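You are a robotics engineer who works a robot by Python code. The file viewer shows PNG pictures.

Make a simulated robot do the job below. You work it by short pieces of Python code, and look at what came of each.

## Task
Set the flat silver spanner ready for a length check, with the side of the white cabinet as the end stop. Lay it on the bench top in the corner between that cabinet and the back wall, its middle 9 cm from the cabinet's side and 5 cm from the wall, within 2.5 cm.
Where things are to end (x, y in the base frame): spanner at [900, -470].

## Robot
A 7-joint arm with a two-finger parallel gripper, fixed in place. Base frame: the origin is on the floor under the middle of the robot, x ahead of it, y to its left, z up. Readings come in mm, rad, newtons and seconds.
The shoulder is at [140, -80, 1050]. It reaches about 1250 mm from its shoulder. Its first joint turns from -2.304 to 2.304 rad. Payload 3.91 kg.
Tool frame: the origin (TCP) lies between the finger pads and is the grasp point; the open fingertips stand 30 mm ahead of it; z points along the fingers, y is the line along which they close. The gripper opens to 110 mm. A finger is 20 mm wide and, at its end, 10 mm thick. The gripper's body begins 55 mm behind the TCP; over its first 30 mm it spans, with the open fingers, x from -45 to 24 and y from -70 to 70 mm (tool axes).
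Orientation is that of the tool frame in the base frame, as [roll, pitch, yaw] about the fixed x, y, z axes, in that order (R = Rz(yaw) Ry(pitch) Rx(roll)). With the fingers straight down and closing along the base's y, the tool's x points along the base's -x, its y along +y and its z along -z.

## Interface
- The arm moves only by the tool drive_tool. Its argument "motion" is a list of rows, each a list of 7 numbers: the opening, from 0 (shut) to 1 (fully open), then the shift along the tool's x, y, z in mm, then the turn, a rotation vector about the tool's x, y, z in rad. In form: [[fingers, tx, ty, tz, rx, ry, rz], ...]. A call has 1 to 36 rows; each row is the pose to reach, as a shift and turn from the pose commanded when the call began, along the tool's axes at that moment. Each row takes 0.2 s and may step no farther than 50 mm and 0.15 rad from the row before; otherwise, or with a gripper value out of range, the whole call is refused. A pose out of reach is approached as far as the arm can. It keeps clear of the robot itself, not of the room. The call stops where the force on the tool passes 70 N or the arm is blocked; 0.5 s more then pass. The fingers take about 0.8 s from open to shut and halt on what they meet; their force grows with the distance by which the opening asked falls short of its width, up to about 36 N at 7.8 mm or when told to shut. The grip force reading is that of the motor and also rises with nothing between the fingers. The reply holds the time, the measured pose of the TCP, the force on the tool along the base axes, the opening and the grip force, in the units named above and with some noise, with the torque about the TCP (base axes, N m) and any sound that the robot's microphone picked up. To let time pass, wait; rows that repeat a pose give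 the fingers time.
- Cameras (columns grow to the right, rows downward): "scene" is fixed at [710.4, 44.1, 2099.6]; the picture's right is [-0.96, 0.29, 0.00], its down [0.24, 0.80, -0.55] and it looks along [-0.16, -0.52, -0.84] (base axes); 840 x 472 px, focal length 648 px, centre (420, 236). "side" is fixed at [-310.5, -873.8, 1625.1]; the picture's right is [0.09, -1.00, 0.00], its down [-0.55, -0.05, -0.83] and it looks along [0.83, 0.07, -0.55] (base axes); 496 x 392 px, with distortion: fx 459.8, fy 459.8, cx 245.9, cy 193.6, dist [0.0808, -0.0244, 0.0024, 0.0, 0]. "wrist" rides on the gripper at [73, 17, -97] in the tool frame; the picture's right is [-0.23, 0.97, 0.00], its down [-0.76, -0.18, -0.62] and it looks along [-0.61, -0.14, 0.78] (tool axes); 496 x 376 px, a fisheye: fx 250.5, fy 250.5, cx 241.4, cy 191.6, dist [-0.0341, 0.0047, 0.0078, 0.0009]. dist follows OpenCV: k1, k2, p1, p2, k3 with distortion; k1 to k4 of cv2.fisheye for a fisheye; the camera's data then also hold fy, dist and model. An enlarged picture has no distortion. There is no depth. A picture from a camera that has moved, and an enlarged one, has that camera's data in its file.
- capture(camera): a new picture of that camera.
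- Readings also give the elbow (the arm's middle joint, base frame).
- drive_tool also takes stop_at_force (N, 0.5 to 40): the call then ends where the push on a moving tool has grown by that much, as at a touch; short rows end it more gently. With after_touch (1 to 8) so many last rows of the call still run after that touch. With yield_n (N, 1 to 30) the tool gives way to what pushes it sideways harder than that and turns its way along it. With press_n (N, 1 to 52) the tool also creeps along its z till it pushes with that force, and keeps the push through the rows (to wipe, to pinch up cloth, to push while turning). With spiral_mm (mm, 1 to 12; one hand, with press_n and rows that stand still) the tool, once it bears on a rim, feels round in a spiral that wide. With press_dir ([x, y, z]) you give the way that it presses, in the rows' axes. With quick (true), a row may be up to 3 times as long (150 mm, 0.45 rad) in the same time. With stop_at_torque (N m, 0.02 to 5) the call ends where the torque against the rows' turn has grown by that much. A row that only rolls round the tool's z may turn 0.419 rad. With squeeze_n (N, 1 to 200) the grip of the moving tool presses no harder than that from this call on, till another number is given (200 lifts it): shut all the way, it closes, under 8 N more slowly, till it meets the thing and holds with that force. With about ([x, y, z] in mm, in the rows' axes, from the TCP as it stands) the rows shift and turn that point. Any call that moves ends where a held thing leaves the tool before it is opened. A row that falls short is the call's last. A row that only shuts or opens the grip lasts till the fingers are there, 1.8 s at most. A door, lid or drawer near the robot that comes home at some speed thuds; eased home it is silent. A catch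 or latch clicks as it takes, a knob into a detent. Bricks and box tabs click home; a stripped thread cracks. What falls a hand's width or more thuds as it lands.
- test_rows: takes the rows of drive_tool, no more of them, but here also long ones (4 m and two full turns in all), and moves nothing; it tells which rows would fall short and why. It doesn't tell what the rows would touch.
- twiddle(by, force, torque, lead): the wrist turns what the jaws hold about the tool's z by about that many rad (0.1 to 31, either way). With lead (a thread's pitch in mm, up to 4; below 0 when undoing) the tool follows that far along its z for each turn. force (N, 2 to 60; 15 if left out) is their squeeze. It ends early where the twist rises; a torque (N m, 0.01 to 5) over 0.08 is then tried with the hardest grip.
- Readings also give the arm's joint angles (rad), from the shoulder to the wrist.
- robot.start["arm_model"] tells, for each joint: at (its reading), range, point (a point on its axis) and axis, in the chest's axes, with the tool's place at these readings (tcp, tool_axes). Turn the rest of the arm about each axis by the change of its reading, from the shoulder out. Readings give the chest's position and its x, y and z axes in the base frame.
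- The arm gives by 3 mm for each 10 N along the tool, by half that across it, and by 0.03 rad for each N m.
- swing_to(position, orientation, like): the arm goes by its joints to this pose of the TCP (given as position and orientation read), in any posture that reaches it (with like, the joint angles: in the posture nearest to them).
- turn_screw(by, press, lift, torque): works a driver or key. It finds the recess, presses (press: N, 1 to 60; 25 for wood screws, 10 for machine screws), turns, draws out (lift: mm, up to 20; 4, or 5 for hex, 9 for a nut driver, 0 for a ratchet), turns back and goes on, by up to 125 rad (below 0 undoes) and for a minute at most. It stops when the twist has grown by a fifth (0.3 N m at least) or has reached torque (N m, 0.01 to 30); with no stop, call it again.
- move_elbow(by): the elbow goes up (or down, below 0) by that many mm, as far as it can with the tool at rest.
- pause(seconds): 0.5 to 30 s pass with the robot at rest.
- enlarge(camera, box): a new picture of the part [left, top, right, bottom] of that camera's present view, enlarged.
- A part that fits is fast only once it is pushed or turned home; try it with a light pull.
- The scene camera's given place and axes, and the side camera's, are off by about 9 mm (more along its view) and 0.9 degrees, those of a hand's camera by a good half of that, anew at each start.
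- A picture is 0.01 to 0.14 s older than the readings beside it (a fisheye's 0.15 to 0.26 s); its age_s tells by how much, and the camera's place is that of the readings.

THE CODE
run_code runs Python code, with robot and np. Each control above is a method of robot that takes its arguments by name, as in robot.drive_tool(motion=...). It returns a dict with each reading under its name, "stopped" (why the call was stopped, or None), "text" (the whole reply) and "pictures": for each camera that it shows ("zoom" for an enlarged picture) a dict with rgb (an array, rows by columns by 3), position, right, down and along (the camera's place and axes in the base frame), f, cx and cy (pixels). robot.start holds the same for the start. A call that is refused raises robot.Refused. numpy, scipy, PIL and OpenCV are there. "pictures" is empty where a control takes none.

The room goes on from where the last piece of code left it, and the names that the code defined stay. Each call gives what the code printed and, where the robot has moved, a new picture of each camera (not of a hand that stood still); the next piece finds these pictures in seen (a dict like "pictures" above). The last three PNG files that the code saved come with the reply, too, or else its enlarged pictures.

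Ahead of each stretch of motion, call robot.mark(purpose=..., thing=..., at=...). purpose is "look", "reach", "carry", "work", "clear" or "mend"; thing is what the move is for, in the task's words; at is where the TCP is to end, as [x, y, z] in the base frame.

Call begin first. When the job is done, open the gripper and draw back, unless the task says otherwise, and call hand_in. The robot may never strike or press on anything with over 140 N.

Request:
begin()

```text
The code runs in /workdir/runs/start0.
t: 0.0
position: [81.4, -601.6, 1149.4]
orientation: [-3.141, 0.0, 3.141]
ft_force: [0.9, 0.2, 0.2]
ft_torque: [0.03, 0.01, -0.02]
opening: 110.0
finger_force: 0.0
joint angles: [1.665, 0.065, -0.016, 2.075, 0.002, 1.002, -1.682]
elbow: [131.8, -162.4, 1587.9]
chest position: [140.4, 0.6, 1051.2]
chest axes: [[1.0, 0.0, 0.0], [0.0, 1.0, 0.0001], [0.0, -0.0001, 1.0]]
at 0 s; pictures: scene, wrist, side
```

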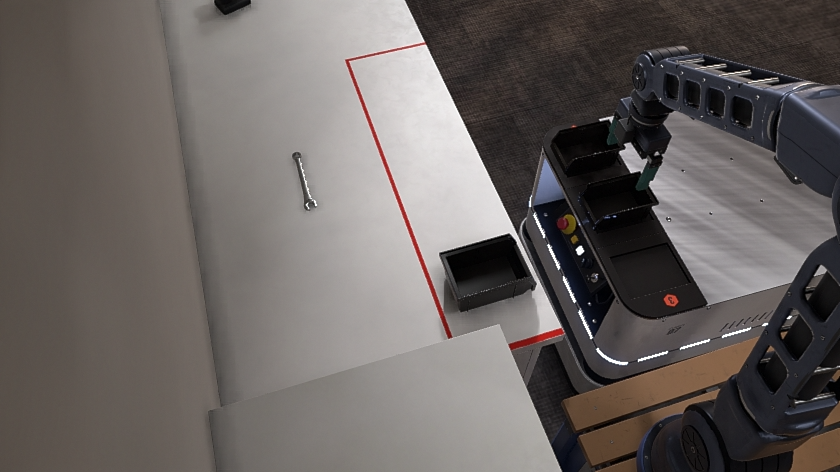

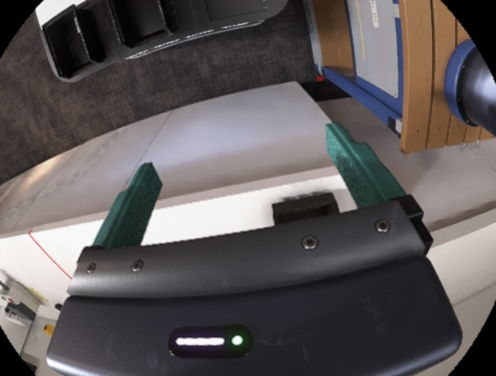

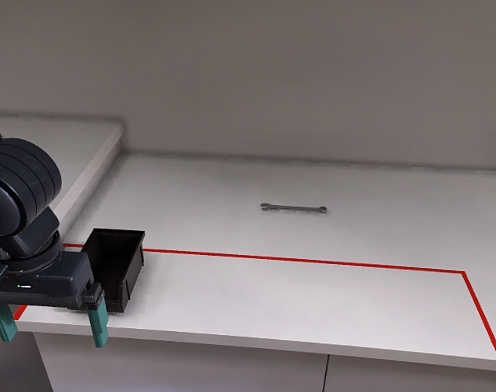

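```python
from PIL import Image
import cv2
print(robot.start.keys())
print(robot.start['arm_model'])
for k,v in robot.start['pictures'].items():
    print(k,{a:b for a,b in v.items() if a!='rgb'})
a=robot.enlarge(camera='scene',box=[250,135,360,225])
b=robot.enlarge(camera='side',box=[250,175,340,240])
c=robot.enlarge(camera='side',box=[0,90,200,260])
for i,r in enumerate([a,b,c]):
    print(r['text'])
    z=r['pictures']['zoom']
    print({a:b for a,b in z.items() if a!='rgb'}, z['rgb'].shape)
    Image.fromarray(z['rgb']).save(f'z{i}.png')
```

```text
dict_keys(['stopped', 'text', 't', 'position', 'orientation', 'ft_force', 'ft_torque', 'opening', 'finger_force', 'joint angles', 'elbow', 'chest position', 'chest axes', 'pictures', 'arm_model'])
{'at': [1.66574, 0.06458, -0.01606, 2.07502, 0.00122, 1.00182, -1.68232], 'range': [[-2.25147, 2.25147], [-1.46608, 2.05949], [-2.56563, 2.56563], [0.03491, 2.56563], [-2.86234, 2.86234], [-2.00713, 2.00713], [-3.00197, 3.00197]], 'point': [[0.0, -79.9, -169.8], [0.0, -79.9, 0.2], [-1.0, -90.3, 162.1], [-8.3, -158.8, 537.0], [-25.9, -316.4, 488.5], [-57.7, -600.6, 305.7], [-57.7, -600.6, 235.7]], 'axis': [[0.0, -0.0001, -1.0], [0.9955, -0.0948, 0.0], [-0.0061, -0.0641, 0.9979], [0.9938, -0.1107, -0.001], [-0.0938, -0.8373, -0.5386], [0.9938, -0.1114, 0.0], [-0.0001, -0.0002, -1.0]], 'slides': [False, False, False, False, False, False, False], 'tcp': [-57.7, -600.7, 100.7], 'tool_axes': [[-1.0, 0.0, 0.0001], [0.0, 1.0, -0.0002], [-0.0001, -0.0002, -1.0]]}
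scene {'position': array([ 710.4,   44.1, 2099.6]), 'right': array([-0.9572,  0.2896,  0.    ]), 'down': array([ 0.2427,  0.8022, -0.5454]), 'along': array([-0.158 , -0.5221, -0.8381]), 'f': 648.4, 'cx': 420.0, 'cy': 236.0, 'age_s': 0.108}
wrist {'position': array([   8.9, -585. , 1248.1]), 'right': array([2.264e-01, 9.740e-01, 7.000e-04]), 'down': array([ 0.7616, -0.1774,  0.6234]), 'along': array([ 0.6073, -0.1405, -0.7819]), 'f': 250.5, 'cx': 241.4, 'cy': 191.6, 'fy': 250.5, 'dist': array([-0.0341,  0.0047,  0.0078,  0.0009]), 'model': 'fisheye', 'age_s': 0.185}
side {'position': array([-310.5, -873.8, 1625.1]), 'right': array([ 0.0879, -0.9961,  0.    ]), 'down': array([-0.5493, -0.0485, -0.8342]), 'along': array([ 0.831 ,  0.0733, -0.5514]), 'f': 459.8, 'cx': 245.9, 'cy': 193.6, 'fy': 459.8, 'dist': array([ 0.0808, -0.0244,  0.0024,  0.    ,  0.    ]), 'model': 'radial', 'age_s': 0.125}
5.24 times; it has an f, cx and cy of its own
{'position': array([ 710.4,   44.1, 2099.6]), 'right': array([-0.9572,  0.2896,  0.    ]), 'down': array([ 0.2427,  0.8022, -0.5454]), 'along': array([-0.158 , -0.5221, -0.8381]), 'f': 3400.5, 'cx': 1023.1, 'cy': 529.7, 'age_s': 0.108} (472, 840, 3)
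5.53 times; it has an f, cx and cy of its own
{'position': array([-310.5, -873.8, 1625.1]), 'right': array([ 0.0879, -0.9961,  0.    ]), 'down': array([-0.5493, -0.0485, -0.8342]), 'along': array([ 0.831 ,  0.0733, -0.5514]), 'f': 2541.8, 'cx': -22.8, 'cy': 117.1, 'age_s': 0.125} (388, 496, 3)
2.29 times; it has an f, cx and cy of its own
{'position': array([-310.5, -873.8, 1625.1]), 'right': array([ 0.0879, -0.9961,  0.    ]), 'down': array([-0.5493, -0.0485, -0.8342]), 'along': array([ 0.831 ,  0.0733, -0.5514]), 'f': 1052.3, 'cx': 574.0, 'cy': 236.4, 'age_s': 0.125} (388, 496, 3)
at 0 s; pictures: z0.png, z1.png, z2.png
```

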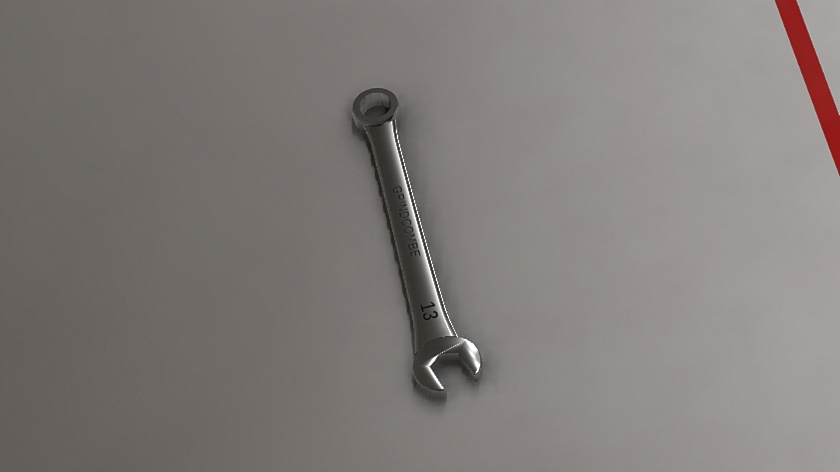

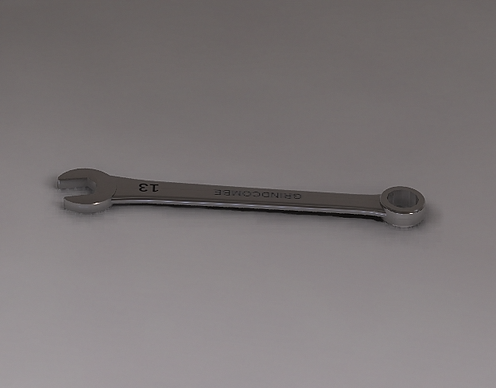

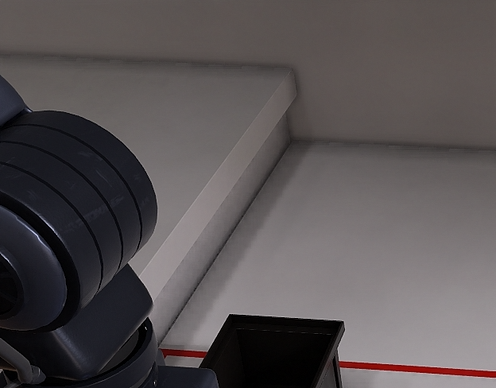

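```python
from scipy.spatial.transform import Rotation as Rot
def ray(p,u,v):
    if 'dist' in p and p.get('model')=='fisheye':
        K=np.array([[p['f'],0,p['cx']],[0,p['fy'],p['cy']],[0,0,1]])
        x,y=cv2.fisheye.undistortPoints(np.array([[[u,v]]],float),K,np.array(p['dist'],float))[0,0]
    elif 'dist' in p:
        K=np.array([[p['f'],0,p['cx']],[0,p['fy'],p['cy']],[0,0,1]])
        x,y=cv2.undistortPoints(np.array([[[u,v]]],float),K,np.array(p['dist'],float))[0,0]
    else:
        x,y=(u-p['cx'])/p['f'],(v-p['cy'])/p['f']
    d=x*p['right']+y*p['down']+p['along']
    return np.array(p['position'],float),d/np.linalg.norm(d)
def tri(*rays):
    A=np.zeros((3,3));b=np.zeros(3)
    for o,d in rays:
        M=np.eye(3)-np.outer(d,d);A+=M;b+=M@o
    x=np.linalg.solve(A,b)
    return x,[round(float(np.linalg.norm(np.cross(x-o,d))),1) for o,d in rays]
def onz(r,z):
    o,d=r;return o+d*(z-o[2])/d[2]
def proj(p,X):
    X=np.atleast_2d(X)-p['position']
    c=np.stack([X@p['right'],X@p['down'],X@p['along']],1)
    if 'dist' in p:
        K=np.array([[p['f'],0,p['cx']],[0,p['fy'],p['cy']],[0,0,1]])
        if p['model']=='fisheye':
            return cv2.fisheye.projectPoints(c[None],np.zeros(3),np.zeros(3),K,np.array(p['dist'],float))[0][0]
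        return cv2.projectPoints(c,np.zeros(3),np.zeros(3),K,np.array(p['dist'],float))[0][:,0]
    return c[:,:2]/c[:,2:]*p['f']+[p['cx'],p['cy']]
np.set_printoptions(precision=3,suppress=True)
S=robot.start['pictures']['scene'];D=robot.start['pictures']['side']
za,zb,zc=[r['pictures']['zoom'] for r in (a,b,c)]
print('ring',tri(ray(za,375,105),ray(zb,403,199)))
print('jaw',tri(ray(za,446,357),ray(zb,95,186)))
print('13',tri(ray(za,429,311),ray(zb,152,188)))
print('tape corner',tri(ray(S,347.5,61),ray(D,464,272)))
print('cab top corner',tri(ray(S,209,411),ray(zc,291,68)))
print('bin',tri(ray(S,440,253),ray(D,144,231)))
zs=[]
for i,(cam,box) in enumerate([('scene',[160,350,320,450]),('side',[80,100,170,180]),('scene',[420,290,600,400])]):
    z=robot.enlarge(camera=cam,box=box)['pictures']['zoom'];zs.append(z)
    Image.fromarray(z['rgb']).save(f'z{i}.png')
```

```text
ring (array([ 700.772, -991.182,  920.404]), [1.8, 1.8])
jaw (array([ 698.105, -843.595,  920.952]), [2.1, 2.1])
13 (array([ 700.295, -870.931,  919.781]), [1.9, 1.9])
tape corner (array([  508.264, -1292.206,   901.232]), [0.7, 0.7])
cab top corner (array([ 945.456, -385.194, 1039.46 ]), [1.0, 1.0])
bin (array([ 473.061, -585.201,  998.348]), [6.8, 6.8])
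at 0 s; pictures: z0.png, z1.png, z2.png
```

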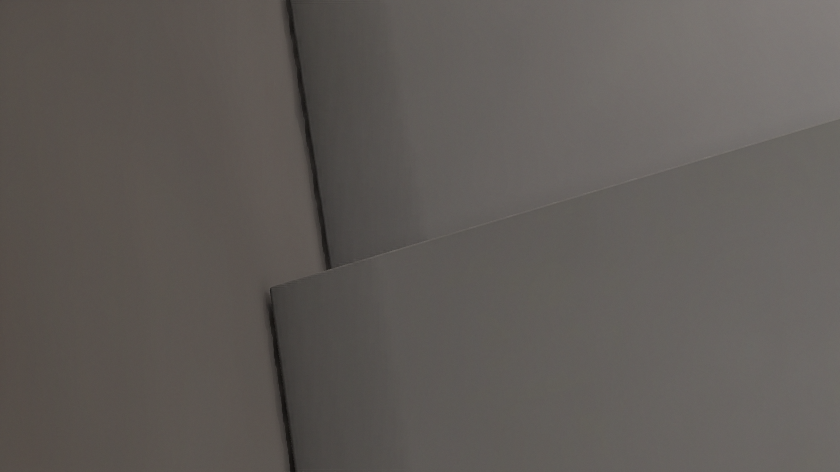

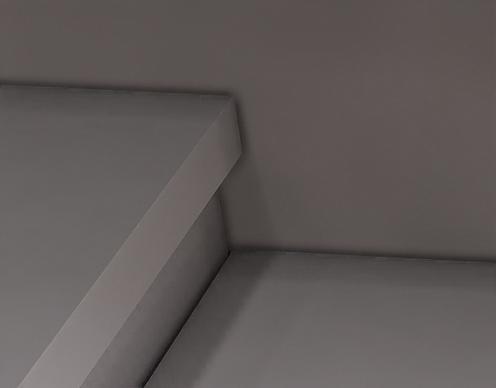

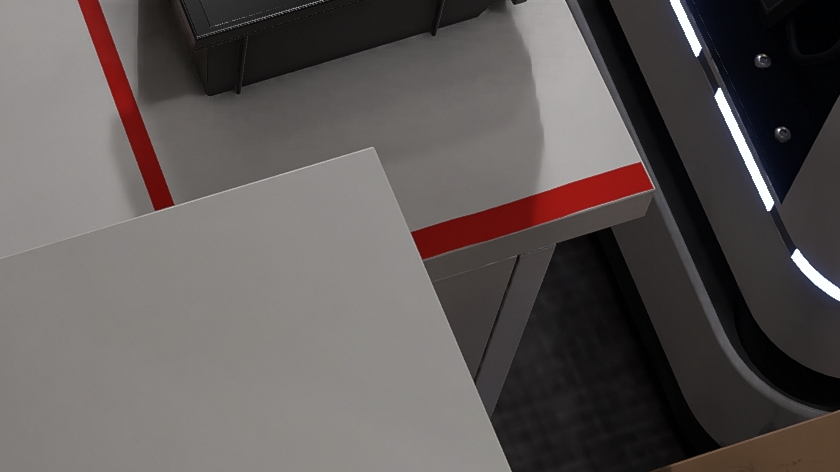

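```python
zg=[]
for i,(cam,box) in enumerate([('scene',[560,60,760,200]),('side',[0,220,160,360]),('side',[0,120,280,360])]):
    z=robot.enlarge(camera=cam,box=box)['pictures']['zoom'];zg.append(z)
    im=(255*(z['rgb']/255.)**0.6).astype(np.uint8)
    Image.fromarray(im).resize((im.shape[1]*2,im.shape[0]*2),Image.LANCZOS).save(f'z{i}.png')
    P=np.array(robot.start['position'])
    print(proj(z,np.array([P,P+[0,55,-30],P+[0,-55,-30],P+[0,-70,55],P+[0,-70,85]]))*2)
```

```text
[[693.844 646.333]
 [754.773 859.881]
 [578.106 574.632]
 [632.88  334.206]
 [662.491 256.609]]
[[402.473 570.345]
 [210.607 638.686]
 [650.355 671.02 ]
 [654.307 423.238]
 [631.934 324.051]]
[[234.229 655.117]
 [122.563 694.892]
 [378.497 713.71 ]
 [380.797 569.5  ]
 [367.776 511.773]]
at 0 s; pictures: z0.png, z1.png, z2.png
```

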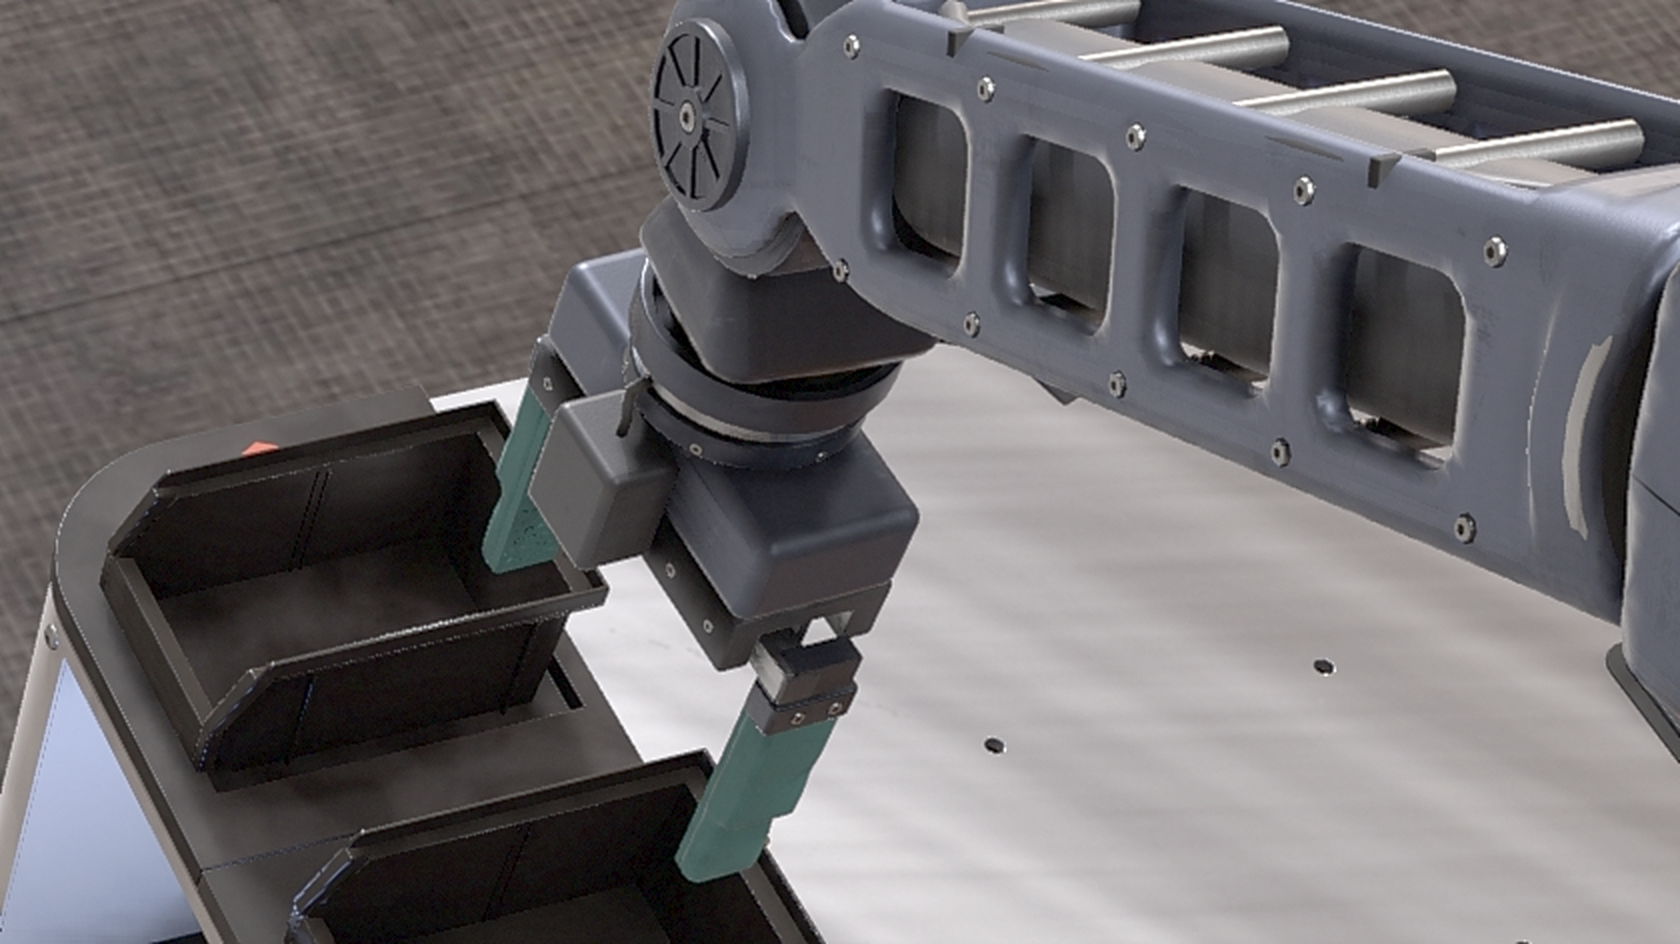

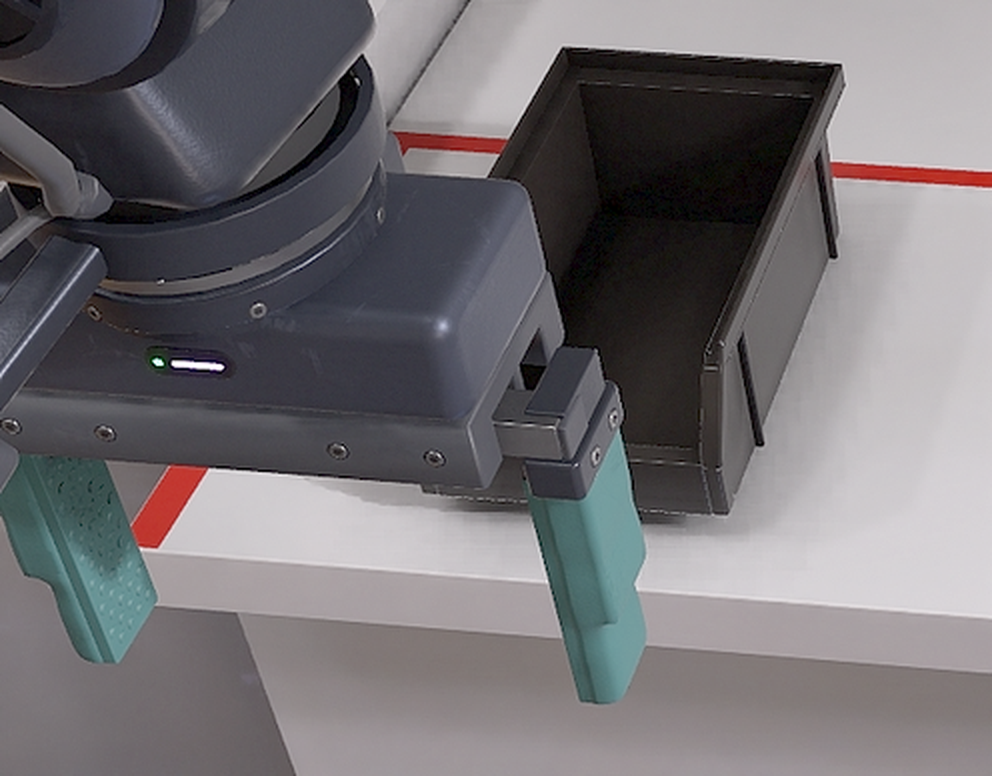

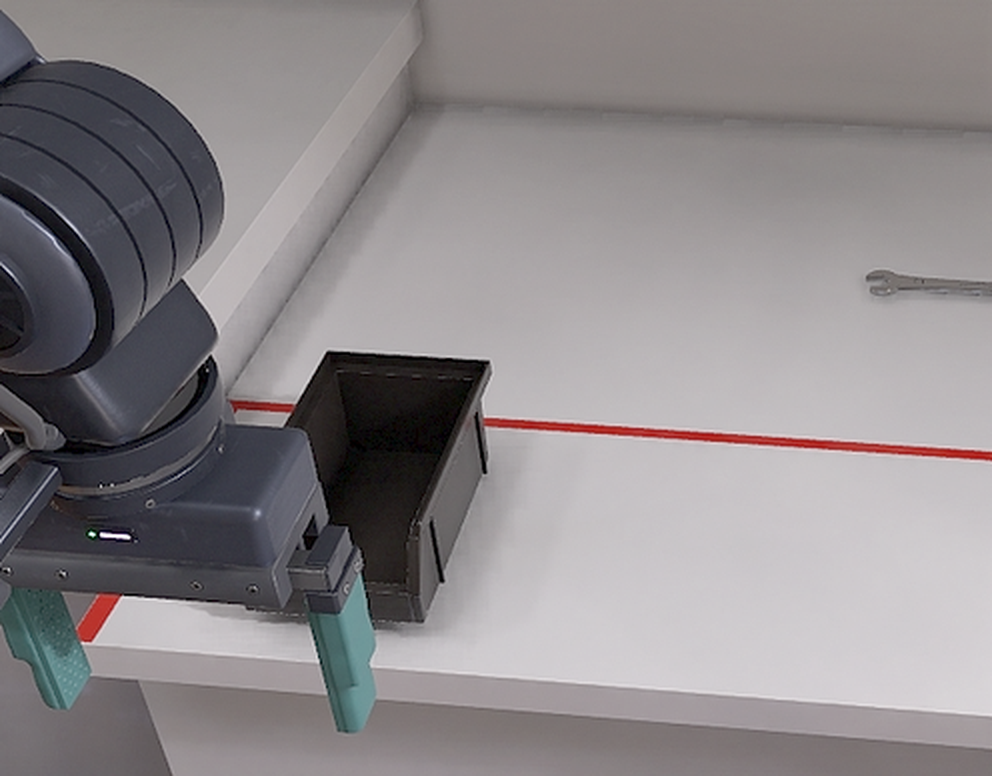

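```python
def pose(r): return np.array(r['position'],float),Rot.from_euler('xyz',r['orientation'])
def rows_from(P0,R0,poses):
    return [[float(g)]+list(map(float,R0.inv().apply(P-P0)))+list(map(float,(R0.inv()*R).as_rotvec())) for P,R,g in poses]
def prof(n,ramp=3):
    v=np.minimum(np.minimum(np.arange(1,n+1),np.arange(n,0,-1))/(ramp+1),1.)
    return np.cumsum(v)/v.sum()
def bez(ctrl,s):
    ctrl=np.array(ctrl,float);t=np.linspace(0,1,400)
    from scipy.special import comb
    n=len(ctrl)-1
    C=sum(comb(n,i)*(t**i*(1-t)**(n-i))[:,None]*ctrl[i] for i in range(n+1))
    L=np.r_[0,np.cumsum(np.linalg.norm(np.diff(C,axis=0),axis=1))]
    return np.stack([np.interp(s*L[-1],L,C[:,k]) for k in range(3)],1)
def slerp(R0,R1,t): return R0*Rot.from_rotvec((R0.inv()*R1).as_rotvec()*t)
Rg=Rot.from_matrix(np.array([[0,-1,0],[-1,0,0],[0,0,-1]],float).T)
P0,R0=pose(robot.start)
Ph=np.array([700,-920,1025.])
s=prof(19)
Ps=bez([P0,[400,-770,1150],[680,-910,1130],Ph],s)
poses=[(P,slerp(R0,Rg,t),1-0.6*t) for P,t in zip(Ps,s)]
rows=rows_from(P0,R0,poses)
print(np.linalg.norm(np.diff(Ps,axis=0),axis=1).max())
t=robot.test_rows(motion=rows);print(t['text'])
Rp=Rot.from_euler('y',-15,degrees=True)*Rg
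print(Rp.as_matrix())
t2=robot.test_rows(motion=rows_from(P0,R0,[(Ph,Rg,.4),(np.array([700,-920,935.]),Rg,.4),(np.array([780,-700,1030.]),Rg,.4),(np.array([890,-475,935.]),Rp,.4)]));print(t2['text'])
```

```text
45.66599358391314
every row is in reach
[[ 0.    -0.966  0.259]
 [-1.     0.     0.   ]
 [ 0.    -0.259 -0.966]]
every row is in reach
at 0 s; pictures: scene, wrist, side
```

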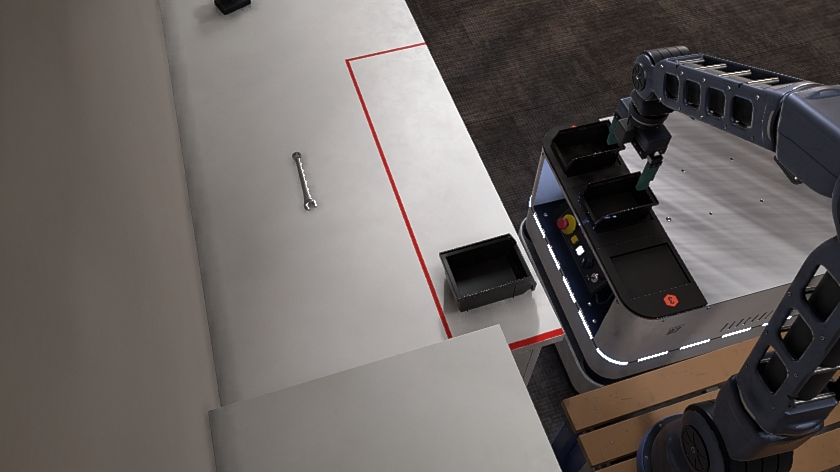

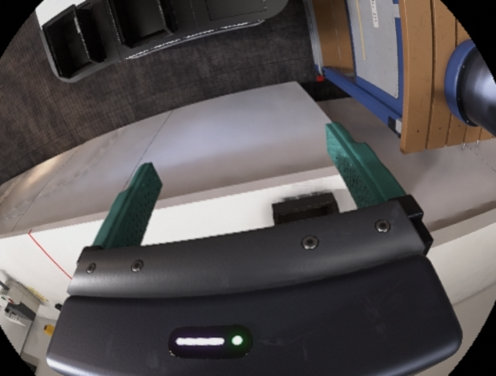

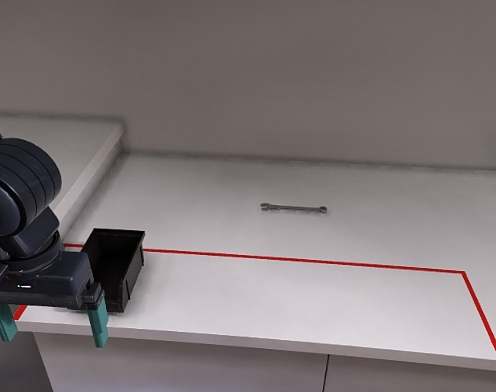

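```python
Ph=np.array([700,-920,1005.])
Ps=bez([P0,[400,-770,1150],[680,-910,1130],Ph],s)
poses=[(P,slerp(R0,Rg,t),1-0.6*t) for P,t in zip(Ps,s)]
robot.mark(purpose='reach',thing='flat silver spanner',at=[700,-920,940])
r=robot.drive_tool(motion=rows_from(P0,R0,poses));print(r['text'])
zh=[]
for i,(cam,box) in enumerate([('scene',[230,120,380,220]),('side',[240,140,350,230]),('wrist',[130,10,370,230])]):
    z=robot.enlarge(camera=cam,box=box)['pictures']['zoom'];zh.append(z)
    im=(255*(z['rgb']/255.)**0.7).astype(np.uint8)
    Image.fromarray(im).resize((im.shape[1]*2,im.shape[0]*2),Image.LANCZOS).save(f'z{i}.png')
```

```text
t: 4.2
position: [701.3, -920.0, 1006.0]
orientation: [3.141, 0.004, -1.571]
ft_force: [0.8, -0.6, 0.0]
ft_torque: [0.02, -0.02, 0.0]
opening: 44.0
finger_force: 0.1
joint angles: [1.072, 1.15, 0.33, 0.576, -0.3, 1.447, -2.464]
elbow: [401.4, -519.3, 1232.8]
joints allow a turn about the tool's z of: [5.76, -0.524]
chest position: [140.5, 0.6, 1051.2]
chest axes: [[1.0, -0.0001, -0.0001], [0.0001, 1.0, 0.0001], [0.0001, -0.0001, 1.0]]
at 4 s; pictures: scene, wrist, side, z0.png, z1.png, z2.png
```

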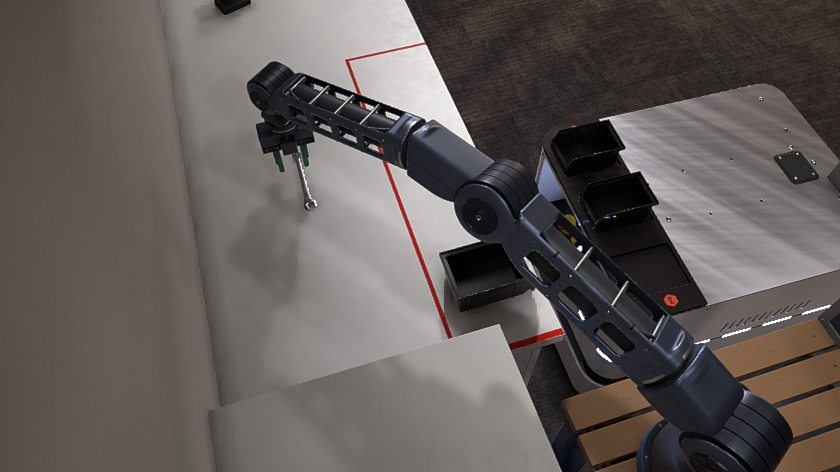

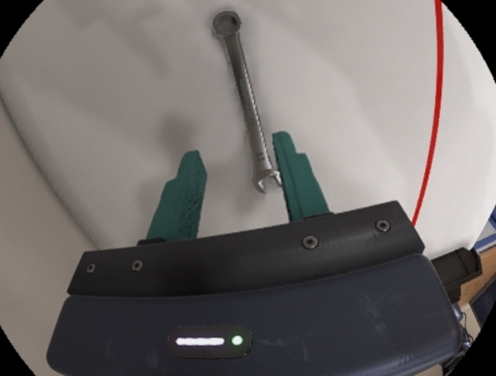

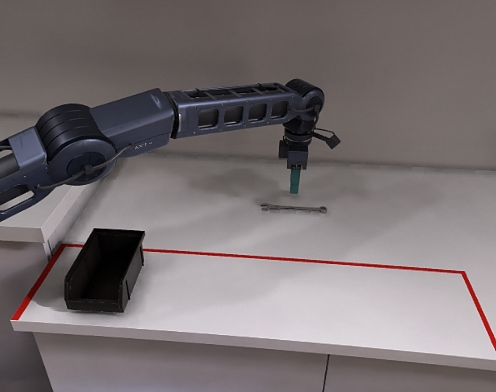

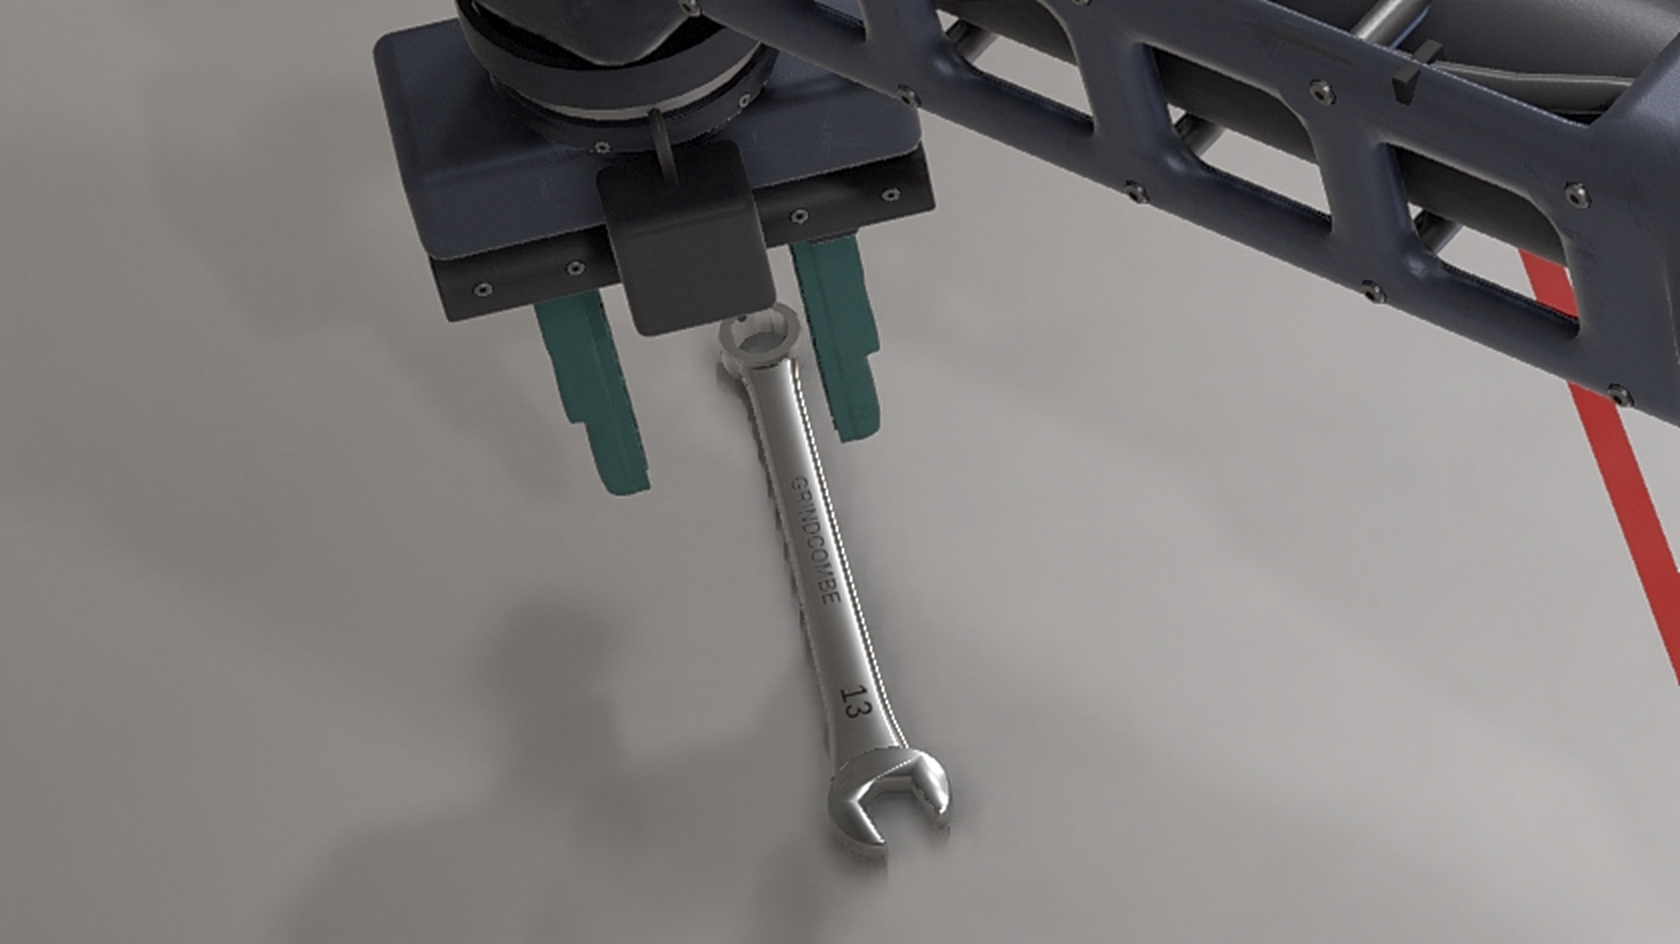

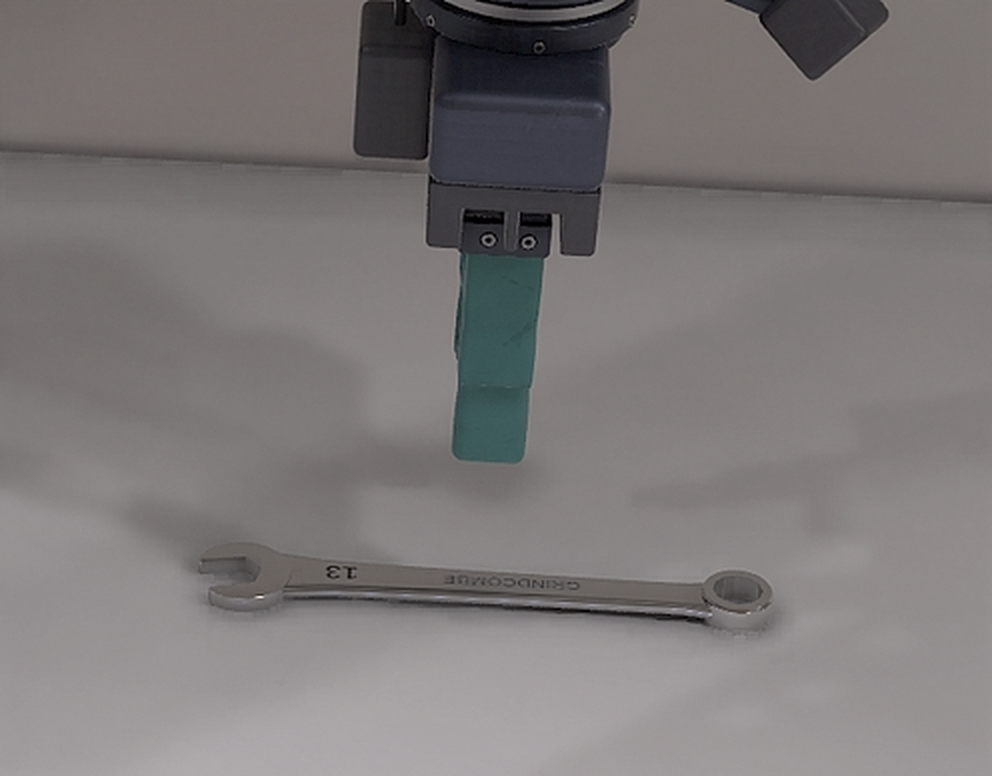

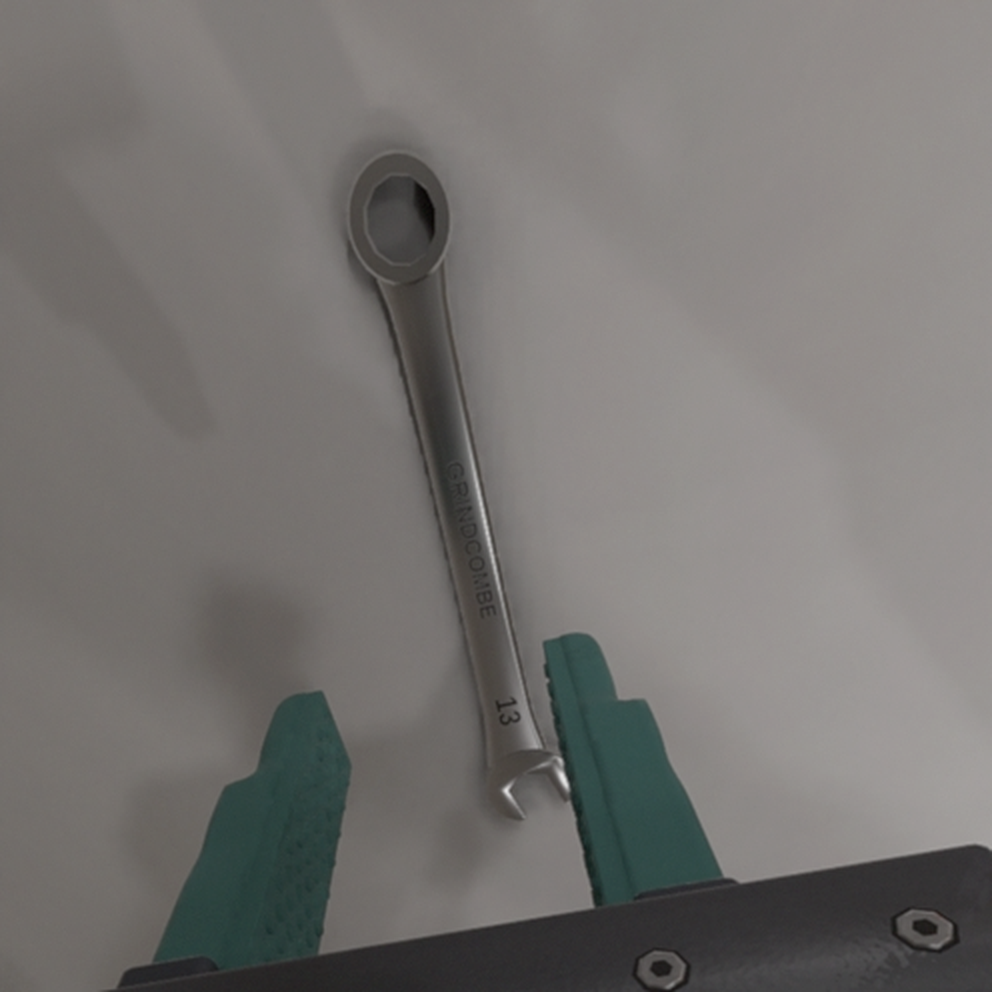

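```python
from scipy.optimize import least_squares
P1,R1=pose(r);W1=seen['wrist'];D1=seen['side']
def T1(v): return P1+R1.apply(v)
def T0(v): return P0+R0.apply(v)
def corr(p,e,Rt=None):
    q=dict(p);dp,dr=e[:3],e[3:]
    if Rt is not None: dp=Rt.apply(dp);dr=Rt.apply(dr)
    q['position']=p['position']+dp;Q=Rot.from_rotvec(dr)
    for k in('right','down','along'):q[k]=Q.apply(p[k])
    return q
# obs: (cam idx, pic, toolrot, point(name or xyz), u, v, sigma mm)
obs=[(0,za,None,'ring',375.5,105,.5),(1,zb,None,'ring',403,199,.5),(2,zh[2],R1,'ring',400/2,218/2,.5),
(0,zh[0],None,'13',856/2,702/2,.5),(1,zh[1],None,'13',342/2,573/2,.5),(2,zh[2],R1,'13',508/2,711/2,.5),
(0,zh[0],None,'G',799/2,483/2,.5),(1,zh[1],None,'G',573/2,586/2,.5),(2,zh[2],R1,'G',455/2,472/2,.5),
(0,zh[0],None,T1([-9,-22,30]),650/2,488/2,1.2),(0,zh[0],None,T1([-9,22,30]),842/2,443/2,1.2),
(1,zh[1],None,T1([0,29,29.5]),487/2,462/2,1.2),
(2,zh[2],R1,T1([9,-22,30]),322/2,690/2,.7),(2,zh[2],R1,T1([9,22,30]),544/2,641/2,.7),
(1,zg[1],None,T0([9,55,30]),119/2,663/2,1.5),(1,zg[1],None,T0([9,-55,30]),581/2,701/2,1.5),
(0,zg[0],None,T0([-9,-55,30]),498/2,573/2,1.5),
(0,S,None,'tape',347.5,61,2.5),(1,D,None,'tape',464,272,2.5),
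(0,zs[0],None,'cabtop',271,287,1),(1,zs[1],None,'cabtop',231,96,1),
(0,zs[2],None,'benchc',654,189,1),(1,D1,None,'benchc',11,320,2.5),
(0,zs[2],None,'cabfront',374,148,1),(1,D1,None,'cabfront',41,229,4),
]
def solve(obs):
    names=sorted({o[3] for o in obs if isinstance(o[3],str)})
    X0=np.concatenate([tri(*[ray(o[1],o[4],o[5]) for o in obs if isinstance(o[3],str) and o[3]==n])[0] for n in names])
    sig=np.r_[[7]*3,[.012]*3,[7]*3,[.012]*3,[4]*3,[.007]*3]
    def f(x):
        e=x[:18];pts=dict(zip(names,x[18:].reshape(-1,3)));out=[e/sig]
        for c,p,Rt,n,u,v,sg in obs:
            o,d=ray(corr(p,e[6*c:6*c+6],Rt),u,v);X=pts[n] if isinstance(n,str) else n
            out.append(np.cross(X-o,d)/sg)
        out.append([(pts['tape'][2]-pts['benchc'][2]),(pts['cabtop'][2]-pts['cabfront'][2]),(pts['ring'][2]-pts['tape'][2]-8)/2])
        return np.concatenate(out)
    so=least_squares(f,np.r_[np.zeros(18),X0],x_scale=np.r_[sig,np.ones(len(X0))])
    return so.x[:18].reshape(3,6),dict(zip(names,so.x[18:].reshape(-1,3))),so
E,pts,so=solve(obs)
print(E,so.cost)
for k,v in pts.items():print(k,v)
zb_=pts['tape'][2]
print('corner',onz(ray(corr(zs[1],E[1]),230,251),zb_))
print('wall',onz(ray(corr(zs[0],E[0]),329,266),zb_),onz(ray(corr(zs[0],E[0]),291,2),zb_))
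o,d=ray(corr(zs[1],E[1]),241,152);print('slab low',o+d*(pts['cabtop'][0]-o[0])/d[0])
zt=pts['ring'][2]
for n,u,v in [('ring end',752,303),('jaw a',886,850),('jaw b',947,818),('head l',828,805),('head r',952,795),('shank l',792,540),('shank r',844,530)]:
    print(n,onz(ray(corr(zh[0],E[0]),u/2,v/2),zt-1))
for n,u,v in [('ring end',395,152),('shank l',436,500),('shank r',486,490)]:
    print(n,onz(ray(corr(zh[2],E[2],R1),u/2,v/2),zt-1))
```

```text
[[-4.112  8.307  6.053 -0.005 -0.004 -0.012]
 [11.781 -3.82  -6.355 -0.011  0.005  0.001]
 [ 2.278  2.509 -6.295 -0.004 -0.003  0.008]] 14.523630065256306
13 [ 691.08  -879.592  918.079]
G [ 690.569 -949.37   919.353]
benchc [ 272.972 -383.599  913.496]
cabfront [ 418.352 -397.355 1022.607]
cabtop [ 948.152 -396.896 1022.746]
ring [ 690.052 -998.493  921.97 ]
tape [  493.791 -1290.141   913.536]
corner [ 945.855 -381.488  913.536]
wall [ 949.304 -443.754  913.536] [ 948.701 -561.732  913.536]
slab low [ 948.152 -397.949  984.425]
ring end [  689.865 -1009.135   920.97 ]
jaw a [ 693.589 -831.783  920.97 ]
jaw b [ 677.71  -836.551  920.97 ]
head l [ 704.012 -848.99   920.97 ]
head r [ 675.095 -842.836  920.97 ]
shank l [ 695.778 -930.931  920.97 ]
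shank r [ 682.908 -930.099  920.97 ]
ring end [  688.677 -1007.71    920.97 ]
shank l [ 696.662 -944.582  920.97 ]
shank r [ 684.295 -943.976  920.97 ]
at 4 s; pictures: none, as the robot has not moved
```

```python
robot.mark(purpose='reach',thing='flat silver spanner',at=[690,-921,943])
Pa=np.array([690.3,-921,951.])
s=prof(5,2)
Ps=bez([P1,[691,-921,985],Pa],s)
# shifts are taken from the measured pose
r=robot.drive_tool(motion=rows_from(P1,Rg,[(P,Rg,0.4-0.1*t) for P,t in zip(Ps,s)]));print(r['text'])
r=robot.drive_tool(motion=[[0.3,0,0,1.5*i,0,0,0] for i in range(1,13)],stop_at_force=3);print(r['text'])
def shots(lst,gam=0.7):
    out=[]
    for i,(cam,box) in enumerate(lst):
        z=robot.enlarge(camera=cam,box=box)['pictures']['zoom'];out.append(z)
        im=(255*(z['rgb']/255.)**gam).astype(np.uint8)
        Image.fromarray(im).resize((im.shape[1]*2,im.shape[0]*2),Image.LANCZOS).save(f'z{i}.png')
    return out
zi=shots([('scene',[240,140,370,220]),('side',[250,165,340,235]),('wrist',[160,70,330,240])])
```

```text
t: 5.8
position: [690.3, -920.4, 949.6]
orientation: [3.141, 0.004, -1.57]
ft_force: [-0.6, 0.3, -0.2]
ft_torque: [0.01, -0.01, 0.02]
opening: 33.9
finger_force: 0.0
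joint angles: [1.094, 1.155, 0.325, 0.679, -0.302, 1.34, -2.459]
elbow: [386.7, -527.3, 1231.5]
joints allow a turn about the tool's z of: [5.76, -0.698]
chest position: [140.5, 0.5, 1051.2]
chest axes: [[1.0, -0.0001, -0.0001], [0.0001, 1.0, 0.0001], [0.0001, -0.0001, 1.0]]
t: 7.6
position: [690.6, -918.2, 945.1]
orientation: [3.141, 0.004, -1.571]
ft_force: [-0.3, 0.2, 0.8]
ft_torque: [0.0, -0.05, 0.02]
opening: 33.9
finger_force: 0.0
joint angles: [1.096, 1.155, 0.323, 0.691, -0.302, 1.33, -2.457]
elbow: [388.0, -529.7, 1233.4]
joints allow a turn about the tool's z of: [5.76, -0.524]
chest position: [140.4, 0.6, 1051.2]
chest axes: [[1.0, -0.0001, 0.0], [0.0001, 1.0, 0.0001], [0.0, -0.0001, 1.0]]
stopped in row 6: the force on the tool changed by as much as was asked; the commanded pose now lies on the row's line, as far along as the tool got
at 8 s; pictures: scene, wrist, side, z0.png, z1.png, z2.png
```

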